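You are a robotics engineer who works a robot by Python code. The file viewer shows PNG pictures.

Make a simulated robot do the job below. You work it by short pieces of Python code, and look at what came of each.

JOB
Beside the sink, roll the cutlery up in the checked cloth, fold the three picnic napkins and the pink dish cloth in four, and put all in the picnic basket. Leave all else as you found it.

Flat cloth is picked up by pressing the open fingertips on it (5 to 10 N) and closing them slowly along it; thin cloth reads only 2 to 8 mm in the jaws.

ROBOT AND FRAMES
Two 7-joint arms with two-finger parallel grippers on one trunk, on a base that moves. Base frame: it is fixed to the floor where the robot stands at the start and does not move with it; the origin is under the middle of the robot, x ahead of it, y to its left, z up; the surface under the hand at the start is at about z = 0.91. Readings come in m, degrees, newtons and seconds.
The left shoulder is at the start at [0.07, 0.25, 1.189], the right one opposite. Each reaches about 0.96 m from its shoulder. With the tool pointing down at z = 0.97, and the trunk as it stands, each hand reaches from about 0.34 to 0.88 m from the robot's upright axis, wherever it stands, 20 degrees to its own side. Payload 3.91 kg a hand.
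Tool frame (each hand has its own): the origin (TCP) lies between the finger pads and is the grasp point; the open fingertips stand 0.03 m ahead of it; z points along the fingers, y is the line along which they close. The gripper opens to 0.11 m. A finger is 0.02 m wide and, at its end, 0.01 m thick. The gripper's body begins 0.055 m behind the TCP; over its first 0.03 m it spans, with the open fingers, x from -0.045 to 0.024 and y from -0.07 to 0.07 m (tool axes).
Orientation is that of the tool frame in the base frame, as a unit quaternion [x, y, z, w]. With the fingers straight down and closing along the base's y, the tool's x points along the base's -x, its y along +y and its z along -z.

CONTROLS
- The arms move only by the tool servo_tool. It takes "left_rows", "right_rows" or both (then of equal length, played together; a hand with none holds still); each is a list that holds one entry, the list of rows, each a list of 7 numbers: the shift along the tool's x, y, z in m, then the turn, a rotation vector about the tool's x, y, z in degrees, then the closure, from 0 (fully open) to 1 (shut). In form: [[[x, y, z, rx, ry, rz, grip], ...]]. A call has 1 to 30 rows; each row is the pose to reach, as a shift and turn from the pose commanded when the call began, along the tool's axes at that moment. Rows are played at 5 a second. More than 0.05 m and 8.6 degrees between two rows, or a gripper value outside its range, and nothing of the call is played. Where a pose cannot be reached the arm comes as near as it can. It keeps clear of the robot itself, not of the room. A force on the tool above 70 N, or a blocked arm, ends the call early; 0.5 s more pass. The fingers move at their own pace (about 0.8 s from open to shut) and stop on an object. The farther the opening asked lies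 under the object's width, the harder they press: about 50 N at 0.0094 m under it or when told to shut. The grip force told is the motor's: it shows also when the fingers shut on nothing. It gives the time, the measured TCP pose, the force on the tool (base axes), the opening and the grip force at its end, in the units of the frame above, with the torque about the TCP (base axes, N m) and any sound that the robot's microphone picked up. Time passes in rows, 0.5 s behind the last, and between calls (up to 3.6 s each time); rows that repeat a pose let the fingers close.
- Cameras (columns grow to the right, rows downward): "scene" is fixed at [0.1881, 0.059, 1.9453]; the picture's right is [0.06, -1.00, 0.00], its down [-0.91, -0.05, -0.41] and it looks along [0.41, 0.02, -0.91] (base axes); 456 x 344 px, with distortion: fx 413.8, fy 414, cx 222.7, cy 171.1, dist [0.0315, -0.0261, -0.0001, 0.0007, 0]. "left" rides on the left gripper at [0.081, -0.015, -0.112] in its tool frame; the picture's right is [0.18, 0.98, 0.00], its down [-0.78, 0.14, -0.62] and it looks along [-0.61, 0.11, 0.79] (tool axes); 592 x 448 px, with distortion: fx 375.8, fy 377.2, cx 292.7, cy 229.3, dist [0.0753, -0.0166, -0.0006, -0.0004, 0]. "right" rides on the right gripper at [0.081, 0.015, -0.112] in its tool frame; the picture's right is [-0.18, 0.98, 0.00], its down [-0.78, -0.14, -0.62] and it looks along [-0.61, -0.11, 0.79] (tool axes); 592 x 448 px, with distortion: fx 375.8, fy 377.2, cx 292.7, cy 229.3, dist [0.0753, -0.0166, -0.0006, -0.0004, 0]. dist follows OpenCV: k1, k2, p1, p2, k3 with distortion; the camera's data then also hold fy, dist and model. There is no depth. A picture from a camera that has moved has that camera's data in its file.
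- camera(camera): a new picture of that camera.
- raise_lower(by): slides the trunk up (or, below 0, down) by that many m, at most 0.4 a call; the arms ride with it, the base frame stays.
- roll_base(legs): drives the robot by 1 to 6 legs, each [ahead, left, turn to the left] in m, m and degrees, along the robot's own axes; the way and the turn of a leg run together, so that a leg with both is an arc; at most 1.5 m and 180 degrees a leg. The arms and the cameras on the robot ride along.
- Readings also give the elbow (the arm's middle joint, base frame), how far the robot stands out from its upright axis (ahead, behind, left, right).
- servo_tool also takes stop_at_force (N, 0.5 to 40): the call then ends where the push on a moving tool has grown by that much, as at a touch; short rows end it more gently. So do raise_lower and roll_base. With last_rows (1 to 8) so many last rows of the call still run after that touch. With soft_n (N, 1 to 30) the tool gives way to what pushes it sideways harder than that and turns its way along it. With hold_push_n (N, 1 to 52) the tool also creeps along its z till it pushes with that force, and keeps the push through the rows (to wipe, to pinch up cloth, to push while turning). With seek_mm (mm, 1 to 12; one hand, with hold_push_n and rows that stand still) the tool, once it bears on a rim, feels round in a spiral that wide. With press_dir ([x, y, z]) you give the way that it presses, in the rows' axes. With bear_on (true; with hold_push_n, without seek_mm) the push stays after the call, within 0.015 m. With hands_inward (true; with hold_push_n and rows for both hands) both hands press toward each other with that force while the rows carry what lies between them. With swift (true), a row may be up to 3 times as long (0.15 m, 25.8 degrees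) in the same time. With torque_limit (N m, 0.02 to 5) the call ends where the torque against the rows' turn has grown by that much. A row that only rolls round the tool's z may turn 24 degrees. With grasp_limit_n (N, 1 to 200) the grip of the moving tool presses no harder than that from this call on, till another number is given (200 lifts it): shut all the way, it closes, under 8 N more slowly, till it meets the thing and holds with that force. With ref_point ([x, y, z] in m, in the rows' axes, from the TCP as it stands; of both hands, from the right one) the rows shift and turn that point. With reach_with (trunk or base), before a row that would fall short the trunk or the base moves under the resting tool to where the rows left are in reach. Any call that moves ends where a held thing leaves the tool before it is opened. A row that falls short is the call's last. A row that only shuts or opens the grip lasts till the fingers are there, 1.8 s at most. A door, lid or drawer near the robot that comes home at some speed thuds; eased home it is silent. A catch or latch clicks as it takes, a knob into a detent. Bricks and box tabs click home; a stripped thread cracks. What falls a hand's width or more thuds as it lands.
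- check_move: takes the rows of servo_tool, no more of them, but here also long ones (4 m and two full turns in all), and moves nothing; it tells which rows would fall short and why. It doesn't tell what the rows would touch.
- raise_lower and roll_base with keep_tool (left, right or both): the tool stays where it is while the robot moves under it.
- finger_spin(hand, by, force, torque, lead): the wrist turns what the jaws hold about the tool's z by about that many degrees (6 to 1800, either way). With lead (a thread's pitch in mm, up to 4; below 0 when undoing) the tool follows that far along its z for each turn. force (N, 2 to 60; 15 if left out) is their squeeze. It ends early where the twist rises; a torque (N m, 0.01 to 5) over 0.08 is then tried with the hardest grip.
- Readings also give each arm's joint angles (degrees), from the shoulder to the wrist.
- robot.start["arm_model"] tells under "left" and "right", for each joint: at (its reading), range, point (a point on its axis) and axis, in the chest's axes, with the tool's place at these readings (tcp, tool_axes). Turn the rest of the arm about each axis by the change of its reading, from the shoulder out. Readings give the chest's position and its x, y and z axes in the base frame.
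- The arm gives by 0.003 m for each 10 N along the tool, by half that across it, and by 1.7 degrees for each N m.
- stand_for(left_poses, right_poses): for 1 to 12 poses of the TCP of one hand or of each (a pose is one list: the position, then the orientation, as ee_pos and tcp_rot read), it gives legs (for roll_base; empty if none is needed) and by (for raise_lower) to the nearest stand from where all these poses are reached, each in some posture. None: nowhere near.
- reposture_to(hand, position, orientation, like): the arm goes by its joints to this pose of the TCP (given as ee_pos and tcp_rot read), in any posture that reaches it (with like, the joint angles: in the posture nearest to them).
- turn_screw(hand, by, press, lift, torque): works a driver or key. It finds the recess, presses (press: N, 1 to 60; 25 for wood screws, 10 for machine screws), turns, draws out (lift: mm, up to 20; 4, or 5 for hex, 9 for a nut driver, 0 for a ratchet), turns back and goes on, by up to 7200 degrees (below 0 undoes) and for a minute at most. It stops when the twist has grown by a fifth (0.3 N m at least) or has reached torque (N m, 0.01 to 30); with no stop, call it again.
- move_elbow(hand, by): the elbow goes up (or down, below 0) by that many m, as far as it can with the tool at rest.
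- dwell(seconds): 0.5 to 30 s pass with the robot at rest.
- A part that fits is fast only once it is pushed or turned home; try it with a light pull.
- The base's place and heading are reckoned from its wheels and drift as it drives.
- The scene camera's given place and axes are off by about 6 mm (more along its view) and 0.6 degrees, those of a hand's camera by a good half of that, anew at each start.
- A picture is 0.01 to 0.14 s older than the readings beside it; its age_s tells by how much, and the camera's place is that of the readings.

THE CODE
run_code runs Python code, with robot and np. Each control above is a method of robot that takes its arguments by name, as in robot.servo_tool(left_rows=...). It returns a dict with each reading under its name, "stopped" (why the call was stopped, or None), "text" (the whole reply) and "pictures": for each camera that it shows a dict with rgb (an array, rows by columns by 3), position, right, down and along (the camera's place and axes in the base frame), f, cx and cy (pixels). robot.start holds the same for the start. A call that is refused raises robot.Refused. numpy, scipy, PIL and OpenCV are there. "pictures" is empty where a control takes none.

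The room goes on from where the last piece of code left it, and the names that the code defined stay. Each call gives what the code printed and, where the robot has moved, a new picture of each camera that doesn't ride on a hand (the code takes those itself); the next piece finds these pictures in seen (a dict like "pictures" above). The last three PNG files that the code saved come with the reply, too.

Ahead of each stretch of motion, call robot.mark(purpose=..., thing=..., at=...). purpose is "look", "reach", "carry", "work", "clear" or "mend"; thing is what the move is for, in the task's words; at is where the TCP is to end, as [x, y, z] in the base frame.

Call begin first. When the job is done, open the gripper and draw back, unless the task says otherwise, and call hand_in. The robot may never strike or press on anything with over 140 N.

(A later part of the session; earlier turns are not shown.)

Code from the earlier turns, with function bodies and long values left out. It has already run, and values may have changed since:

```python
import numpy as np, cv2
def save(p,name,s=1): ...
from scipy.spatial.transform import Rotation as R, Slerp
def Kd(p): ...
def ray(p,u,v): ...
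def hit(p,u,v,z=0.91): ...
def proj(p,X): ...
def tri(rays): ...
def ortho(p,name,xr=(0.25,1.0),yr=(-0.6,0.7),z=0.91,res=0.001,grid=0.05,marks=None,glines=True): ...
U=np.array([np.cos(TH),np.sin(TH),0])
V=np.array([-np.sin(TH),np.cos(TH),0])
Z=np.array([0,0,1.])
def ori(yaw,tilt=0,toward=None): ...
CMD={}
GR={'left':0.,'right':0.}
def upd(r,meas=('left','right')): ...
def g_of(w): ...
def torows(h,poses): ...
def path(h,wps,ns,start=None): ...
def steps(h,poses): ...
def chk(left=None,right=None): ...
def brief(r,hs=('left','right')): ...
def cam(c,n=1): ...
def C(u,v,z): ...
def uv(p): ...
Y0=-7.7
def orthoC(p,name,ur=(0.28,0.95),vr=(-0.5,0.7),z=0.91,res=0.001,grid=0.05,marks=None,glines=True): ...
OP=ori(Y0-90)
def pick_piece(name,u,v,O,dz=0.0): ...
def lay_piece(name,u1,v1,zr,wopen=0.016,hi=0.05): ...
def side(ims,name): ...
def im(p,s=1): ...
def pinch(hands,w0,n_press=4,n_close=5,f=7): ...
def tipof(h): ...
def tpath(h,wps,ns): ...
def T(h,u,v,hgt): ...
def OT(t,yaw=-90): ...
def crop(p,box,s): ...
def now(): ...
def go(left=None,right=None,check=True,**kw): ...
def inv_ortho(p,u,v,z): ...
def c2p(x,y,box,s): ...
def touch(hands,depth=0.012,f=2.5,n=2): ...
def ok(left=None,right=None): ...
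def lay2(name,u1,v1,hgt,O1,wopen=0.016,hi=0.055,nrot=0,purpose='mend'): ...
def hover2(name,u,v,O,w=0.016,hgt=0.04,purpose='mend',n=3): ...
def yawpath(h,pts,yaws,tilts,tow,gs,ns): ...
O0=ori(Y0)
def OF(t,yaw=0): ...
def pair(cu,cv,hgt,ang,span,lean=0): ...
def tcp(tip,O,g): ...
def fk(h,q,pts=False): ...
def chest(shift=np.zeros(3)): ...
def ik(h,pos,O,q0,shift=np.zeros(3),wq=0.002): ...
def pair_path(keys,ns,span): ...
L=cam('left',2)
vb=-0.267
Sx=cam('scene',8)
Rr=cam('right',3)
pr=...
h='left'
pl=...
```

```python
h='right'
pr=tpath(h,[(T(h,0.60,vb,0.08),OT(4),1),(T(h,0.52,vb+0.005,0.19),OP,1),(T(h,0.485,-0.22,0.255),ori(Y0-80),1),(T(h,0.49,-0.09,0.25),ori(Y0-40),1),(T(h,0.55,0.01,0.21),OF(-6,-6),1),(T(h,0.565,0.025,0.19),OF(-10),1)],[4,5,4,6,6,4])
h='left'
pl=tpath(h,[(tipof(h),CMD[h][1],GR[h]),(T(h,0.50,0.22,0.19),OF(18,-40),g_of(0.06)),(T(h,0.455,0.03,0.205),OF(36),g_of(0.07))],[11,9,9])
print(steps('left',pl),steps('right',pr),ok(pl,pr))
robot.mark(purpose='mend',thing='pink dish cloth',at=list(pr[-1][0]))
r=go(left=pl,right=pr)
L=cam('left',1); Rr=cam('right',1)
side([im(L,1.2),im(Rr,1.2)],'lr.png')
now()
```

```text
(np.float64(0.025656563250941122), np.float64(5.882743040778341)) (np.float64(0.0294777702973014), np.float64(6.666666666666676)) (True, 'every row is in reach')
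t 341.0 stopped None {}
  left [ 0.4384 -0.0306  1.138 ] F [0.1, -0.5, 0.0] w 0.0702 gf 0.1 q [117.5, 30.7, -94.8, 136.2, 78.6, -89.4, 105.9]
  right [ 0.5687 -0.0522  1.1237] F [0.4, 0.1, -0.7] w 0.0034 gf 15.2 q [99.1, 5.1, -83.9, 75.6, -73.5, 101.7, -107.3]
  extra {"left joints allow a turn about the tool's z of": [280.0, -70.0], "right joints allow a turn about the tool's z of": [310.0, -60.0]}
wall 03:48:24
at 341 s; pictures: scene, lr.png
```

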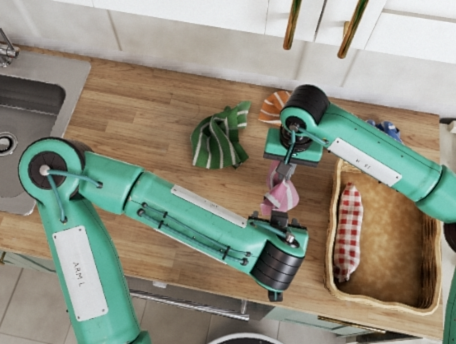

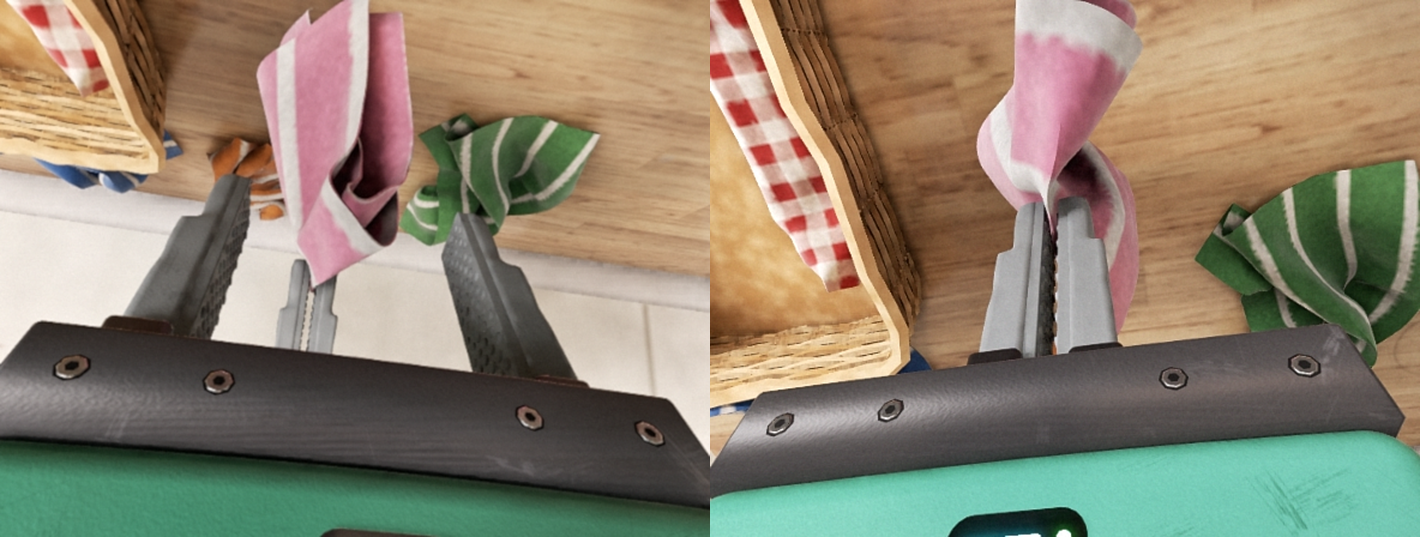

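```python
L=cam('left',3); Rr=cam('right',3)
side([crop(L,(190,0,390,280),3.2),crop(Rr,(190,0,390,280),3.2)],'lr.png')
for a,b in [((310,206),(335,12)),((328,198),(358,32)),((272,150),(258,0)),((262,238),(281,170))]:
    X,e=tri([ray(L,*a),ray(Rr,*b)]); print(a,b,np.round(uv(X)-[0,0,0.91],3),np.round(e,4))
print(uv(tipof('right'))-[0,0,0.91])
```

```text
(310, 206) (335, 12) [0.509 0.048 0.196] [0.0013 0.0013]
(328, 198) (358, 32) [0.516 0.057 0.187] [0.0005 0.0005]
(272, 150) (258, 0) [0.5   0.021 0.169] [0.0012 0.0012]
(262, 238) (281, 170) [0.554 0.023 0.207] [0.0002 0.0002]
[0.565 0.025 0.188]
at 343 s; pictures: lr.png
```

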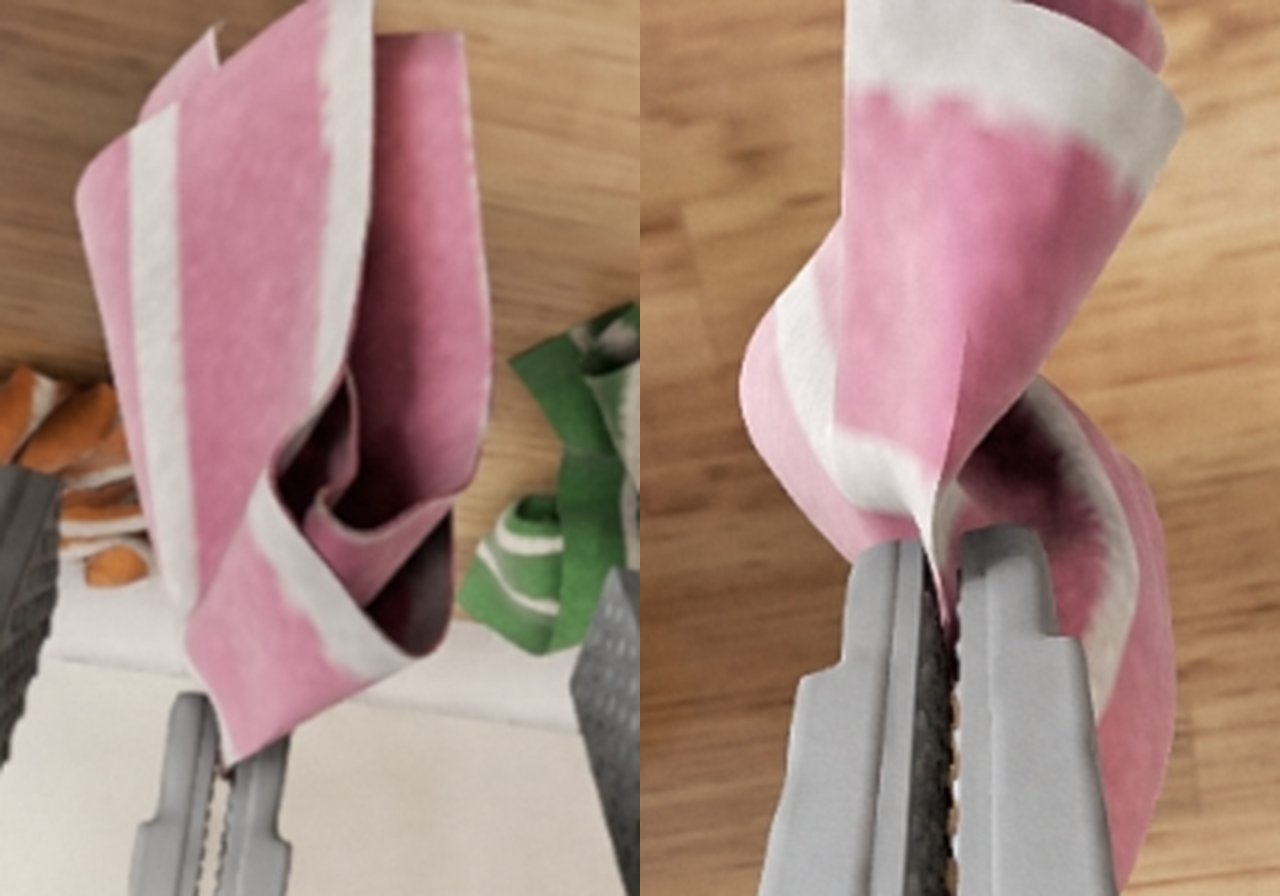

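```python
Sx=cam('scene',8)
crop(Sx,(245,140,320,250),9).save('s.png')
pts=[]
for q in [(335,10),(343,100),(337,152),(308,10),(306,0)]:
    o,w=ray(L,*q); print(q,[np.round(uv(o+w*((uu-o@U)/(w@U)))-[0,0,0.91],3) for uu in (0.50,0.52,0.54,0.56)])
    print('    scene px',[np.round((proj(Sx,o+w*((uu-o@U)/(w@U)))[0]-[245,140]+0.5)*9) for uu in (0.50,0.52,0.54,0.56)])
```

```text
(335, 10) [array([0.5  , 0.049, 0.066]), array([0.52 , 0.053, 0.044]), array([0.54 , 0.056, 0.023]), array([0.56 , 0.06 , 0.001])]
    scene px [array([157., 700.]), array([149., 654.]), array([141., 610.]), array([133., 568.])]
(343, 100) [array([0.5  , 0.059, 0.129]), array([0.52 , 0.064, 0.115]), array([0.54 , 0.068, 0.1  ]), array([0.56 , 0.073, 0.085])]
    scene px [array([141., 617.]), array([131., 561.]), array([121., 508.]), array([112., 456.])]
(337, 152) [array([0.5  , 0.058, 0.164]), array([0.52 , 0.062, 0.153]), array([0.54 , 0.067, 0.142]), array([0.56 , 0.071, 0.131])]
    scene px [array([158., 572.]), array([148., 510.]), array([140., 451.]), array([131., 394.])]
(308, 10) [array([0.5  , 0.032, 0.07 ]), array([0.52 , 0.034, 0.049]), array([0.54 , 0.036, 0.028]), array([0.56 , 0.037, 0.007])]
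    scene px [array([221., 707.]), array([218., 661.]), array([214., 617.]), array([211., 576.])]
(306, 0) [array([0.5  , 0.03 , 0.063]), array([0.52 , 0.032, 0.041]), array([0.54 , 0.033, 0.019]), array([ 0.56 ,  0.035, -0.003])]
    scene px [array([226., 717.]), array([223., 672.]), array([220., 629.]), array([217., 588.])]
at 343 s; pictures: s.png
```

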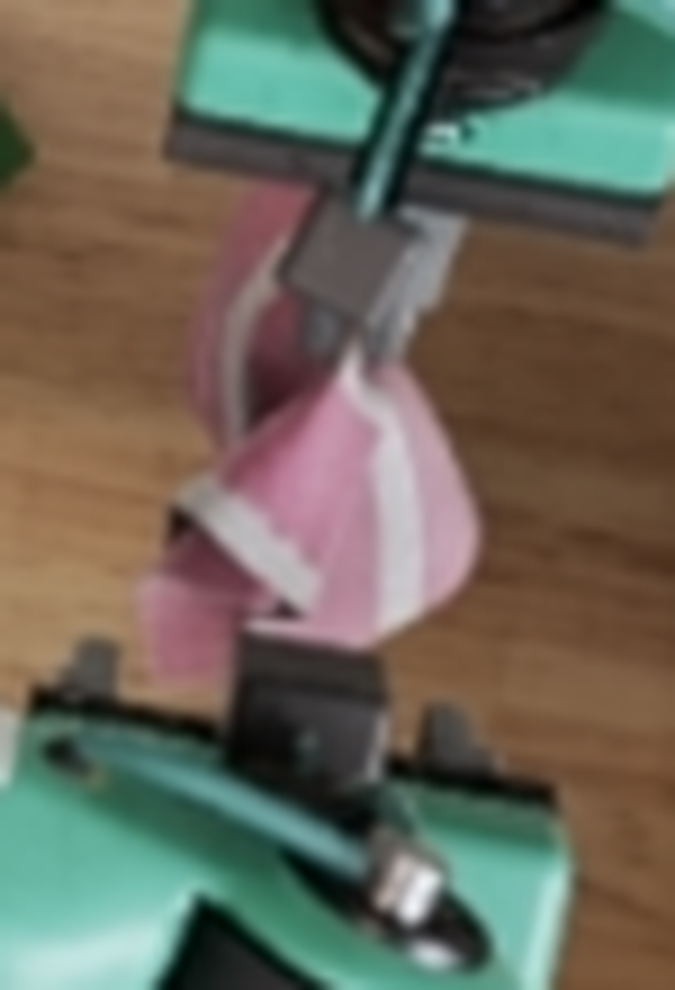

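```python
h='left'; OY=ori(Y0-12,53,R.from_euler('z',-12,degrees=True).apply(U))
pl=tpath(h,[(T(h,0.455,0.06,0.135),OY,g_of(0.03)),(T(h,0.485,0.058,0.085),OY,g_of(0.026))],[5,3])
robot.mark(purpose='mend',thing='pink dish cloth',at=list(T(h,0.51,0.05,0.09)))
r=go(left=pl)
L=cam('left',2); save(L,'l.png',1.6)
Sx=cam('scene',4); crop(Sx,(245,140,320,250),8).save('s.png')
now()
```

```text
Traceback (most recent call last):
  File "code87", line 5, in <module>
    r=go(left=pl)
  File "code26", line 10, in go
    if 'every row is in reach' not in c['text']: raise RuntimeError('NOT MOVED: '+c['text'])
                                                 ^^^^^^^^^^^^^^^^^^^^^^^^^^^^^^^^^^^^^^^^^^^
RuntimeError: NOT MOVED: left hand would fall short: row 3, 4, 5, 6, 7, 8 (row 3: joint 4 at its end (1 is at the shoulder); short by 0.013 m and 3.0 degrees; the last pose is in reach with the trunk moved by 0.05 m; with reach_with the robot looks for a place from which the rows are in reach)
at 343 s; pictures: scene
```

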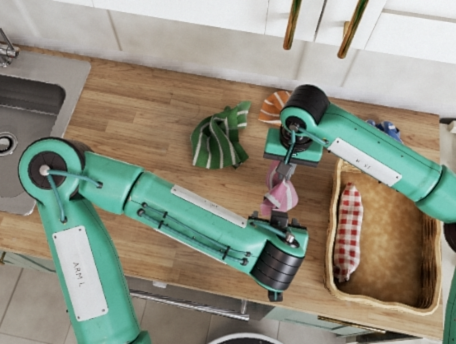

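```python
D=0.04*U-0.05*V
OY=ori(Y0-10,50,R.from_euler('z',-10,degrees=True).apply(U))
pl=tpath('left',[(T('left',0.46,0.06,0.14)+D,OY,g_of(0.03)),(T('left',0.482,0.058,0.088)+D,OY,g_of(0.026))],[6,4])
pr=tpath('right',[(tipof('right')+0.85*D,CMD['right'][1],1),(tipof('right')+D,CMD['right'][1],1)],[5,3])
print(ok(pl,pr))
r=go(left=pl,right=pr)
L=cam('left',2); save(L,'l.png',1.6)
Sx=cam('scene',4); crop(Sx,(255,125,335,235),8).save('s.png')
now()
```

```text
(True, 'every row is in reach')
t 345.0 stopped None {}
  left [ 0.4963 -0.0555  1.0159] F [0.2, -1.0, -0.1] w 0.0272 gf 0.0 q [103.2, 29.2, -112.2, 135.3, 36.7, -81.2, 107.1]
  right [ 0.6015 -0.1071  1.1237] F [0.5, 0.1, -0.8] w 0.0034 gf 15.4 q [98.7, 9.3, -84.2, 72.6, -74.9, 103.4, -114.5]
  extra {"left joints allow a turn about the tool's z of": [320.0, -160.0], "right joints allow a turn about the tool's z of": [310.0, -50.0]}
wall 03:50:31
at 346 s; pictures: scene, l.png, s.png
```

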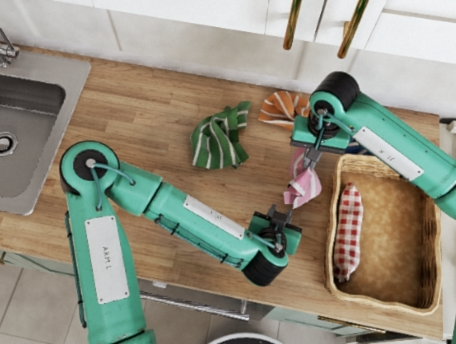

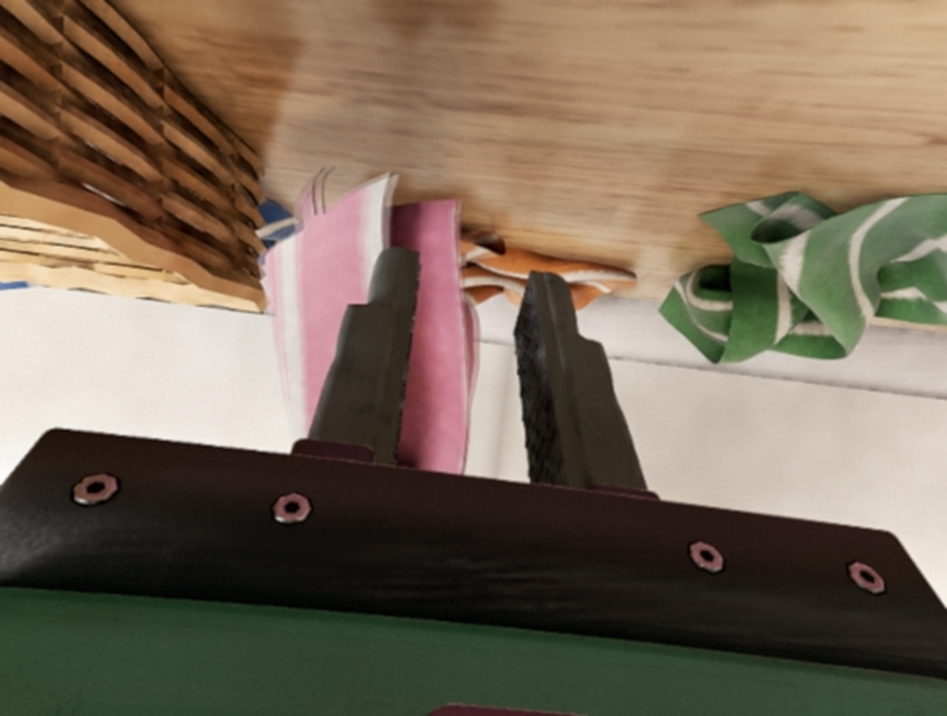

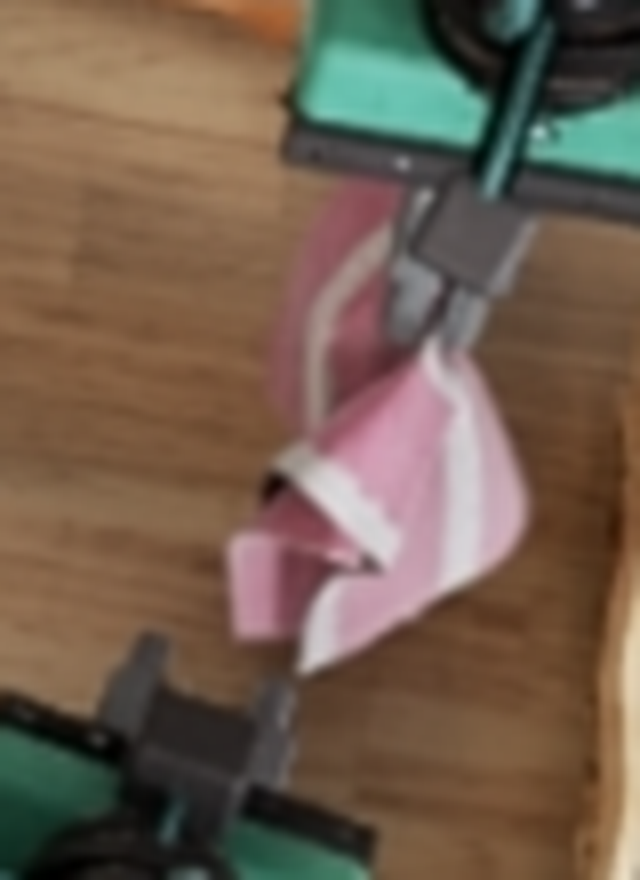

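```python
L=cam('left',3); Sx=cam('scene',4)
side([crop(L,(150,80,350,310),3.4),crop(Sx,(270,160,330,225),12)],'lr.png')
for a,b in [((286,125),(238,640)),((245,108),(302,674)),((298,200),(232,540))]:
    X,e=tri([ray(L,*a),ray(Sx,*c2p(*b,(255,125),8))]); print(a,b,np.round(uv(X)-[0,0,0.91],3),np.round(e,4))
for q in [(286,125),(246,128)]: print([np.round(uv(hit(L,*q,z=0.91+z))-[0,0,0.91],3) for z in (0.05,0.055,0.06)])
print([np.round(uv(hit(Sx,*c2p(292,637,(255,125),8),z=0.91+z))-[0,0,0.91],3) for z in (0.05,0.055,0.06)])
```

```text
(286, 125) (238, 640) [ 0.547 -0.001  0.057] [0.0001 0.0001]
(245, 108) (302, 674) [ 0.541 -0.022  0.053] [0.0004 0.0004]
(298, 200) (232, 540) [0.565 0.008 0.091] [0.0001 0.0001]
[array([ 0.567, -0.004,  0.05 ]), array([ 0.552, -0.002,  0.055]), array([0.537, 0.   , 0.06 ])]
[array([ 0.581, -0.029,  0.05 ]), array([ 0.565, -0.025,  0.055]), array([ 0.548, -0.021,  0.06 ])]
[array([ 0.553, -0.018,  0.05 ]), array([ 0.551, -0.017,  0.055]), array([ 0.55 , -0.017,  0.06 ])]
at 346 s; pictures: lr.png
```

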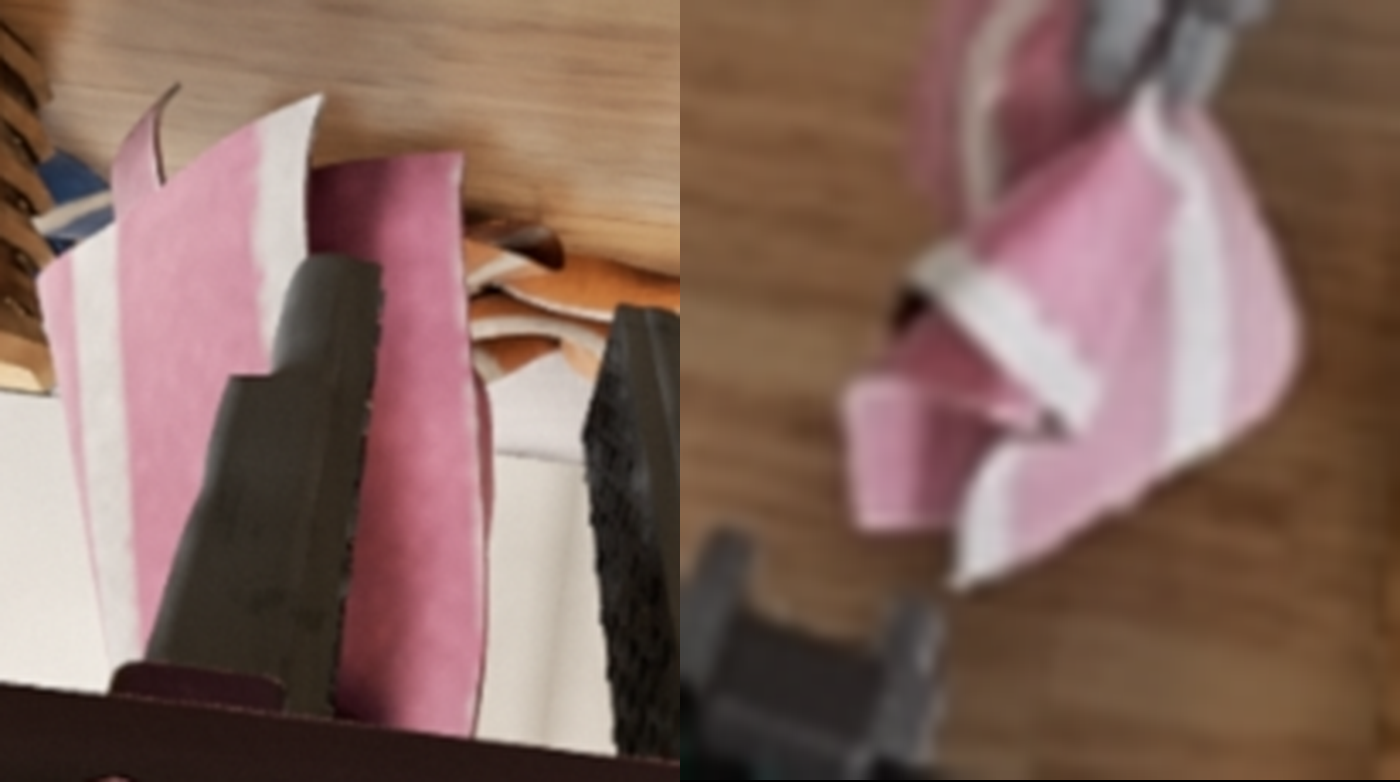

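```python
def OD(yaw,lean):
    """fingers leaned toward the side away from the camera; yaw 0 = camera toward the robot"""
    return ori(Y0+yaw,lean,R.from_euler('z',yaw,degrees=True).apply(U))
h='left'; OY=OD(-76,50); zt=OY.apply([0,0,1])
tg=C(0.559,-0.008,0.91+0.066)
pl=tpath(h,[(C(0.52,0.04,0.91+0.098),OD(-48,50),g_of(0.032)),(tg-0.045*zt,OY,g_of(0.032)),(tg,OY,g_of(0.032))],[5,4,3])
robot.mark(purpose='mend',thing='pink dish cloth',at=list(pl[-1][0]))
r=go(left=pl)
La=cam('left',2)
p,O=CMD[h]; r=go(left=[(p,O,1.0)]*2)
L=cam('left',2); side([im(La,1.2),im(L,1.2)],'lr.png')
now()
```

```text
t 349.5 stopped None {}
  left [ 0.55   -0.0603  0.9911] F [0.0, -0.9, -0.3] w 0.0322 gf 0.0 q [105.3, 43.2, -120.7, 114.1, 112.3, -18.9, -24.5]
  extra {"left joints allow a turn about the tool's z of": [150.0, -240.0]}
t 350.8 stopped None {}
  left [ 0.5505 -0.0605  0.9911] F [0.1, -0.8, -0.4] w 0.0024 gf 50.3 q [105.1, 43.3, -120.5, 113.9, 112.5, -19.1, -24.8]
  extra {'left_mean force': [0.07, -0.71, -0.31], 'right_mean force': [0.53, 0.08, -0.71], "left joints allow a turn about the tool's z of": [150.0, -240.0]}
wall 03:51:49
at 351 s; pictures: scene, lr.png
```

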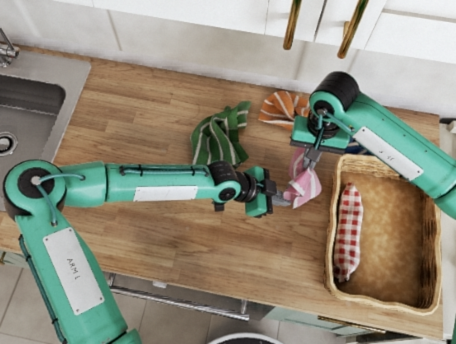

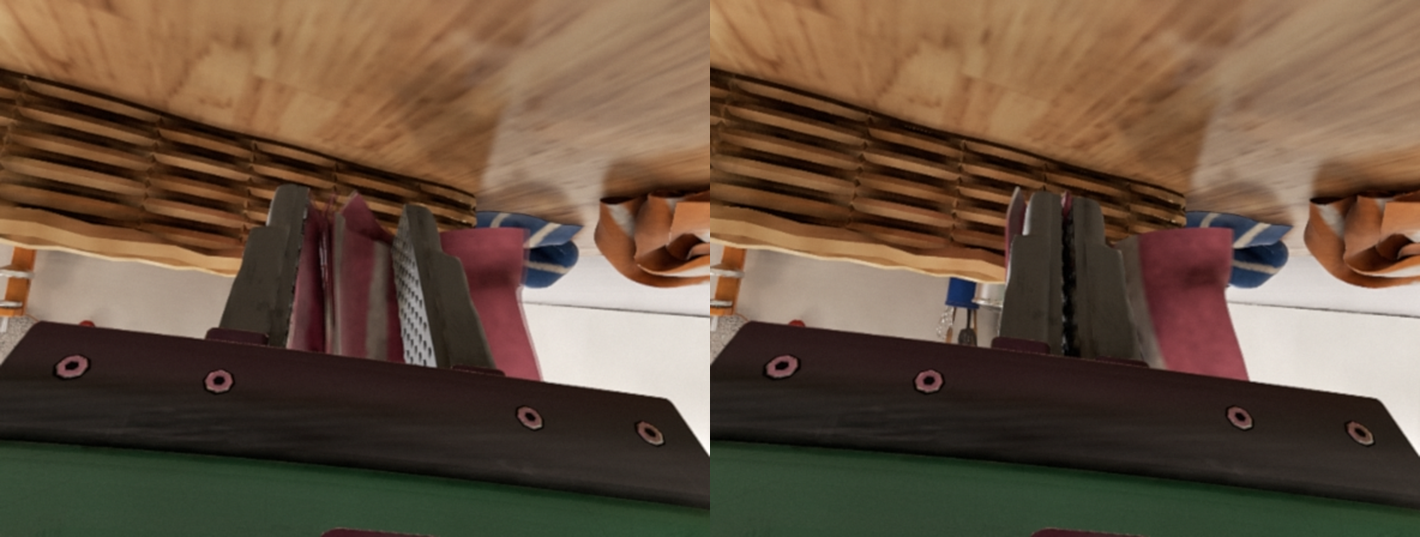

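```python
pr=tpath('right',[(T('right',0.55,-0.052,0.19),OF(-5),1),(T('right',0.52,-0.065,0.158),O0,1),(T('right',0.52,-0.035,0.118),O0,1),(T('right',0.52,0.06,0.04),O0,1),(T('right',0.52,0.105,0.01),O0,1)],[6,4,3,6,4])
pl=tpath('left',[(T('left',0.502,0.025,0.108),OD(-82,48),1),(T('left',0.468,0.046,0.125),OD(-86,45),1),(T('left',0.468,0.08,0.10),OD(-90,42),1),(T('left',0.468,0.177,0.036),OD(-90,32),1),(T('left',0.468,0.223,0.016),OD(-90,28),1)],[6,4,3,6,4])
print(ok(pl,pr))
robot.mark(purpose='mend',thing='pink dish cloth',at=list(pl[-1][0]))
r=go(left=pl,right=pr)
L=cam('left',2); Rr=cam('right',2); side([im(L),im(Rr)],'lr.png')
orthoC(cam('scene',3),'o.png',ur=(0.35,0.7),vr=(-0.15,0.32),z=0.914,res=0.0005)
now()
```

```text
(True, 'every row is in reach')
t 356.3 stopped None {}
  left [0.496  0.1718 0.952 ] F [0.2, -2.9, -0.6] w 0.0024 gf 49.8 q [107.2, 71.3, -121.1, 120.3, 109.3, -55.3, -51.5]
  right [0.529  0.0346 0.9449] F [-0.1, 1.8, 0.7] w 0.0036 gf 15.9 q [86.9, -2.4, -94.2, 82.8, -92.4, 85.2, -95.3]
  extra {"left joints allow a turn about the tool's z of": [120.0, -230.0], "right joints allow a turn about the tool's z of": [280.0, -70.0]}
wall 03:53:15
at 356 s; pictures: scene, lr.png, o.png
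```

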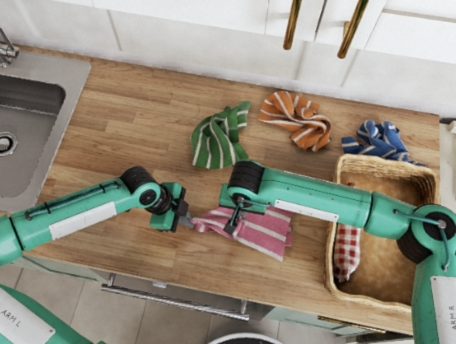

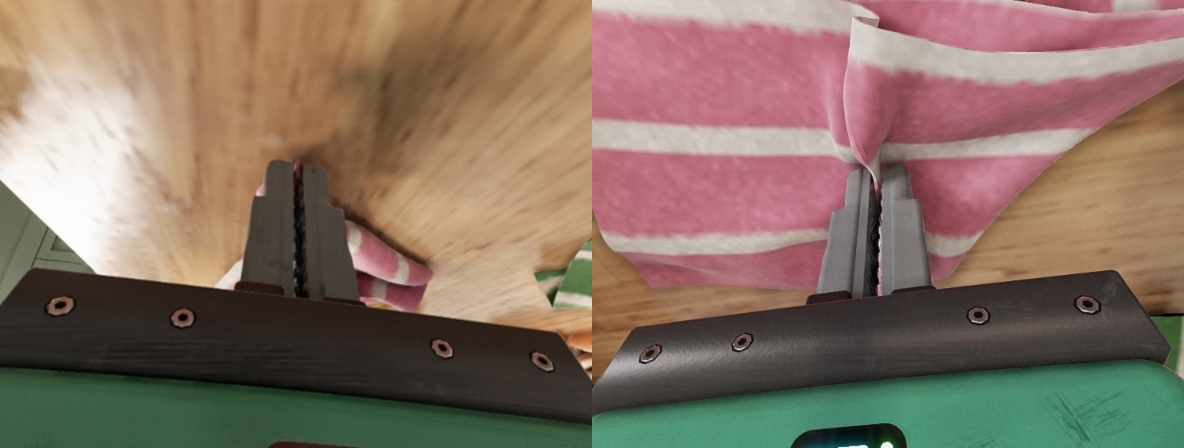

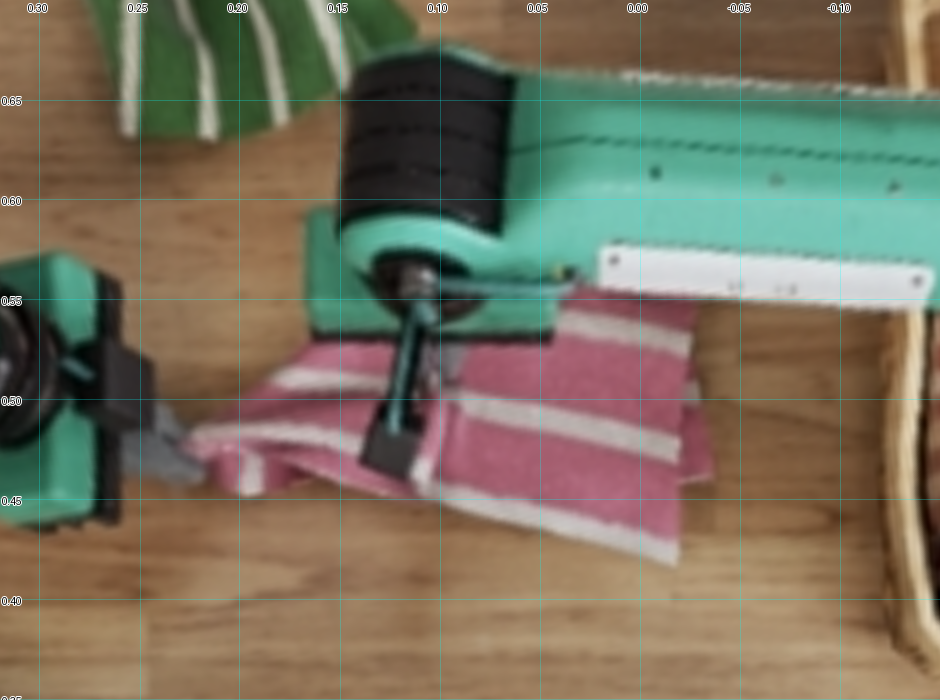

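```python
now()
S=cam('scene',4); L=cam('left',2); Rr=cam('right',2)
save(S,'s.png',2.4)
side([im(L,1.4),im(Rr,1.4)],'h.png')
orthoC(S,'o.png',ur=(0.28,0.95),vr=(-0.45,0.68),res=0.0008)
```

```text
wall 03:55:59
at 356 s; pictures: s.png, h.png, o.png
```

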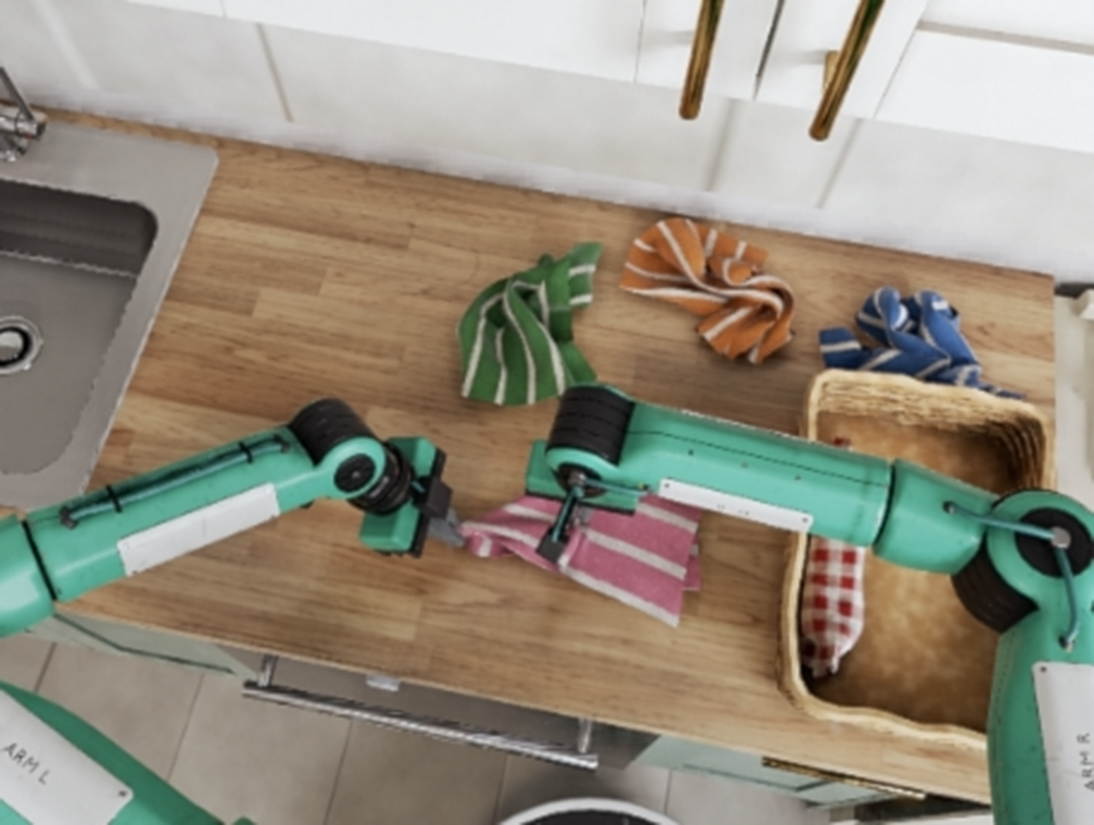

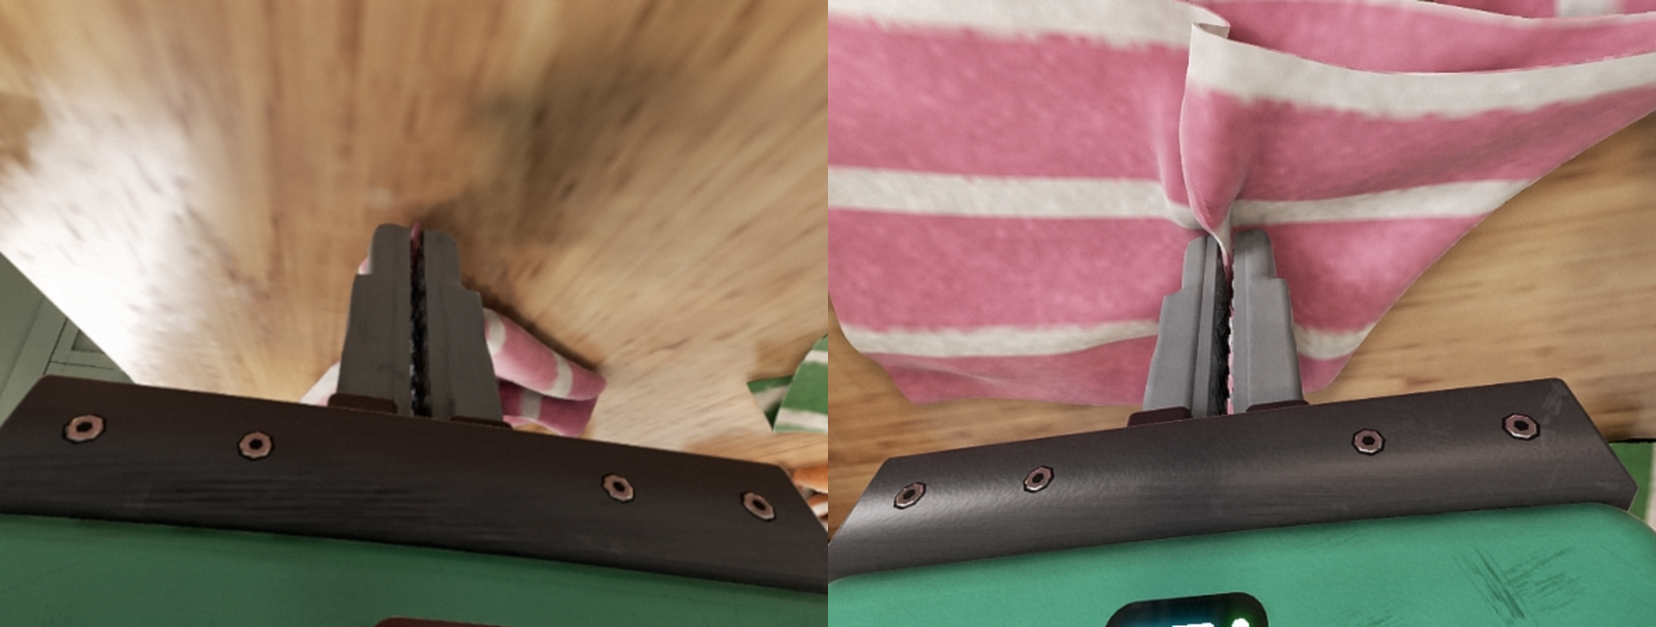

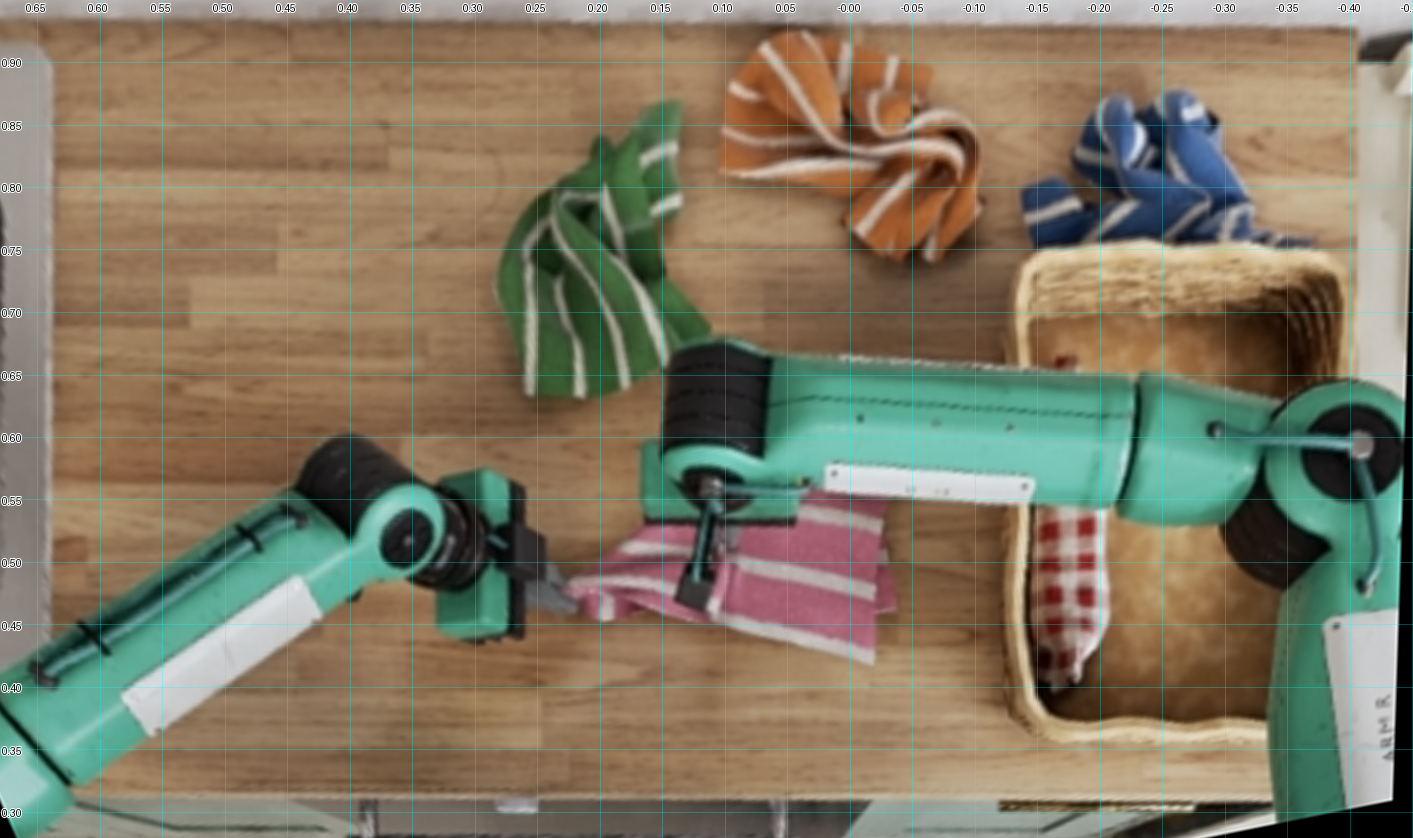

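```python
robot.mark(purpose='mend',thing='pink dish cloth',at=list(T('right',0.44,0.01,0.01)))
t0=tipof('right')
pr=tpath('right',[(t0,O0,g_of(0.022)),(t0+Z*0.03,O0,g_of(0.028)),(T('right',0.47,0.075,0.10),O0,g_of(0.028))],[2,2,3])
r=go(right=pr)
S=cam('scene',4); L=cam('left',2); Rr=cam('right',2)
side([im(Rr,1.6),im(L,1.0)],'h.png')
orthoC(Rr,'o2.png',ur=(0.36,0.64),vr=(-0.1,0.3),res=0.0004,z=0.912)
orthoC(S,'o.png',ur=(0.32,0.70),vr=(-0.15,0.35),res=0.0005)
```

```text
t 358.7 stopped None {}
  right [0.4755 0.0115 1.0346] F [0.5, 0.0, -0.9] w 0.028 gf 0.1 q [93.6, 2.6, -88.3, 96.0, -86.4, 91.1, -87.0]
  extra {"right joints allow a turn about the tool's z of": [260.0, -80.0]}
at 359 s; pictures: scene, h.png, o2.png, o.png
```

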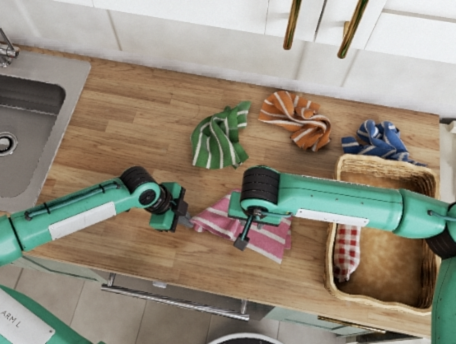

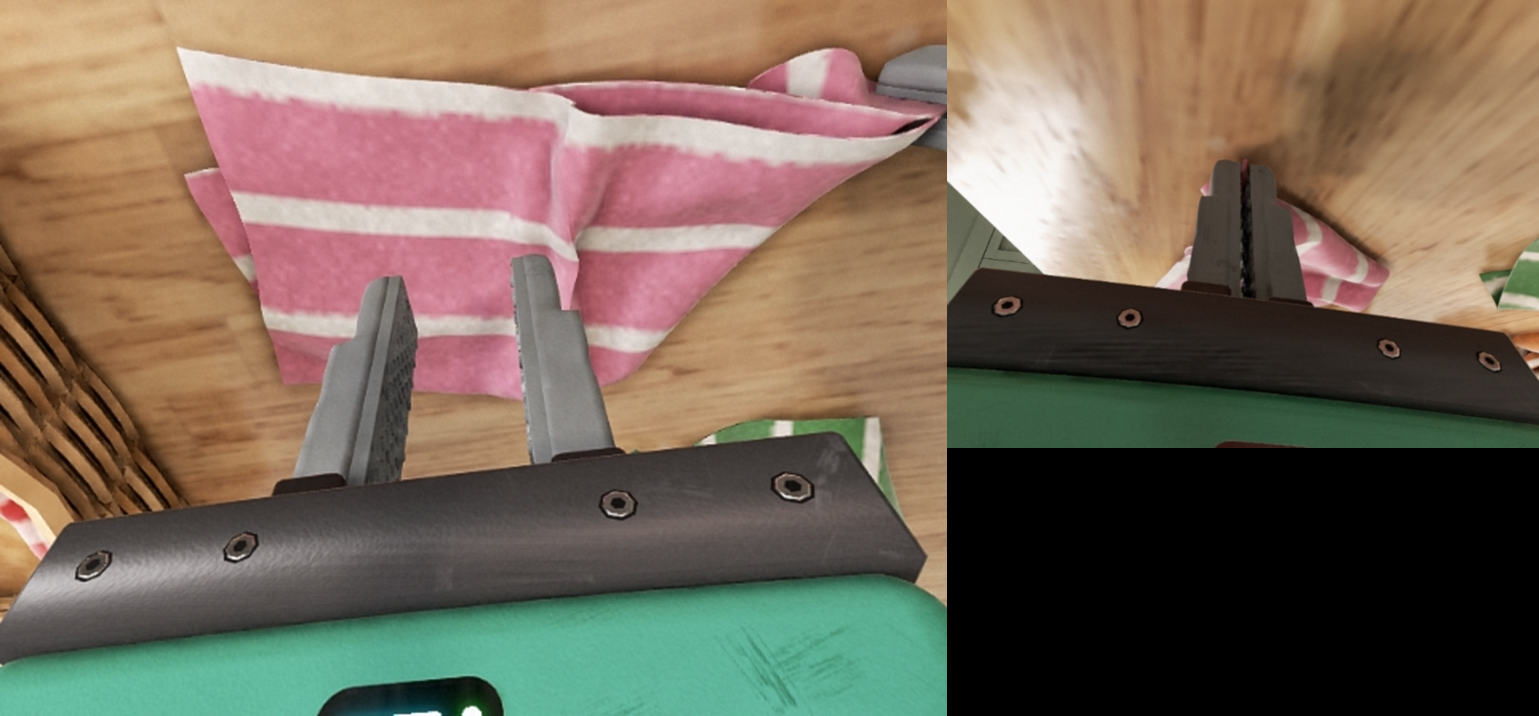

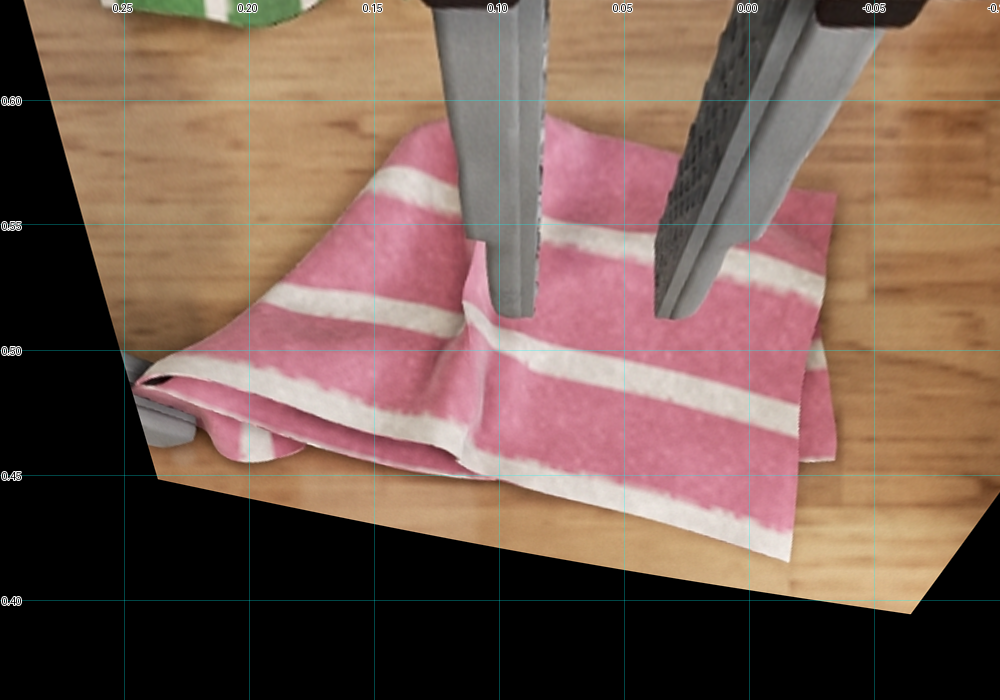

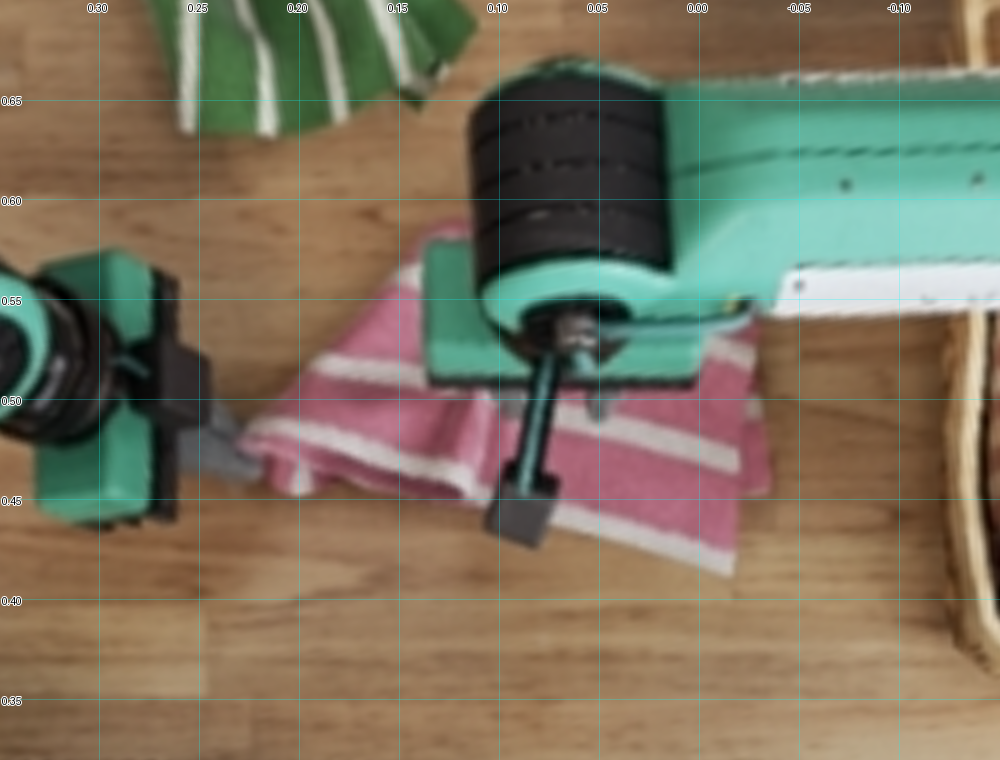

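```python
robot.mark(purpose='mend',thing='pink dish cloth',at=list(T('right',0.435,0.008,0.03)))
Oa=ori(Y0-15)
pr=tpath('right',[(T('right',0.437,0.012,0.025),Oa,g_of(0.026)),(T('right',0.4345,0.009,0.003),Oa,g_of(0.026))],[4,2])
r=go(right=pr)
Rr=cam('right',2); a=im(Rr,1.3)
print(r['right_force'] if 'right_force' in r else [k for k in r])
side([a],'h.png')
```

```text
t 360.3 stopped None {}
  right [ 0.4317 -0.0495  0.9399] F [1.7, 0.6, 3.2] w 0.0252 gf 0.0 q [86.5, 11.6, -95.6, 109.3, -95.4, 85.0, -67.5]
  extra {"right joints allow a turn about the tool's z of": [240.0, -100.0]}
['stopped', 'text', 't', 'left_ee_pos', 'left_tcp_rot', 'left_ft_force', 'left_torque', 'left_grip_width', 'left_grip_force', 'left_joint angles', 'left_elbow', 'right_ee_pos', 'right_tcp_rot', 'right_ft_force', 'right_torque', 'right_grip_width', 'right_grip_force', 'right_joint angles', 'right_elbow', "right joints allow a turn about the tool's z of", 'trunk travel left (down, up)', 'robot x, y, heading', 'stands out', 'chest position', 'chest axes', 'pictures']
at 360 s; pictures: scene, h.png
```

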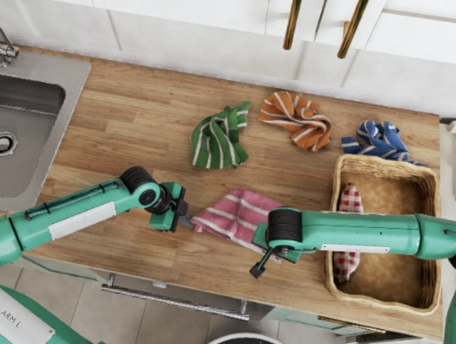

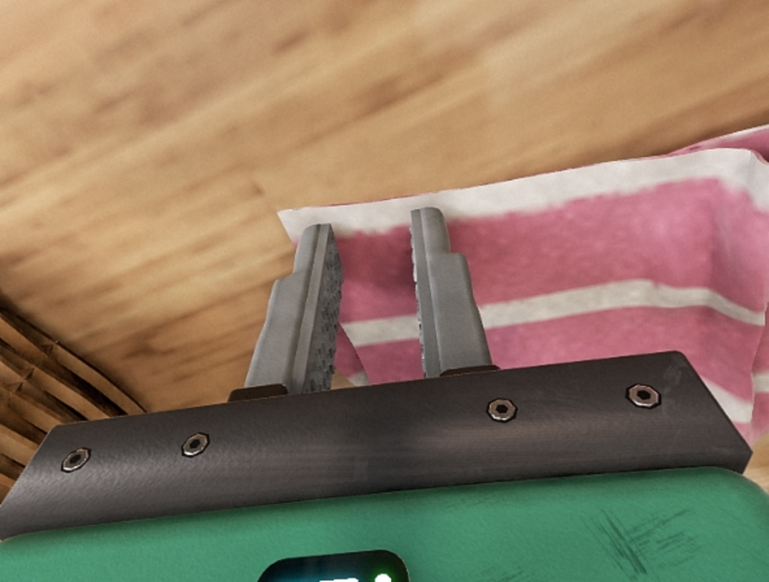

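```python
robot.mark(purpose='mend',thing='pink dish cloth',at=list(T('right',0.466,-0.005,0.02)))
r=pinch(['right'],0.026,n_press=1,n_close=2,f=7)
pr=tpath('right',[(T('right',0.445,0.008,0.025),ori(Y0-10),1),(T('right',0.466,-0.002,0.03),O0,1)],[2,2])
r=go(right=pr)
Rr=cam('right',2); side([im(Rr,1.6)],'h.png')
orthoC(Rr,'o2.png',ur=(0.40,0.60),vr=(-0.1,0.15),res=0.0003,z=0.911)
```

```text
t 362.2 stopped None {}
  right [ 0.4314 -0.0493  0.9397] F [1.6, 0.3, 6.7] w 0.0018 gf 50.2 q [86.5, 11.7, -95.6, 109.5, -95.8, 84.9, -67.0]
  extra {'left_mean force': [0.09, -1.09, -0.23], 'right_mean force': [0.73, 0.51, 6.88], "right joints allow a turn about the tool's z of": [240.0, -100.0]}
t 363.4 stopped None {}
  right [ 0.4621 -0.0656  0.9649] F [0.1, 0.2, -0.4] w 0.0018 gf 50.3 q [88.8, 13.4, -93.8, 106.2, -92.4, 86.6, -87.5]
  extra {"right joints allow a turn about the tool's z of": [260.0, -80.0]}
at 364 s; pictures: scene, h.png, o2.png
```

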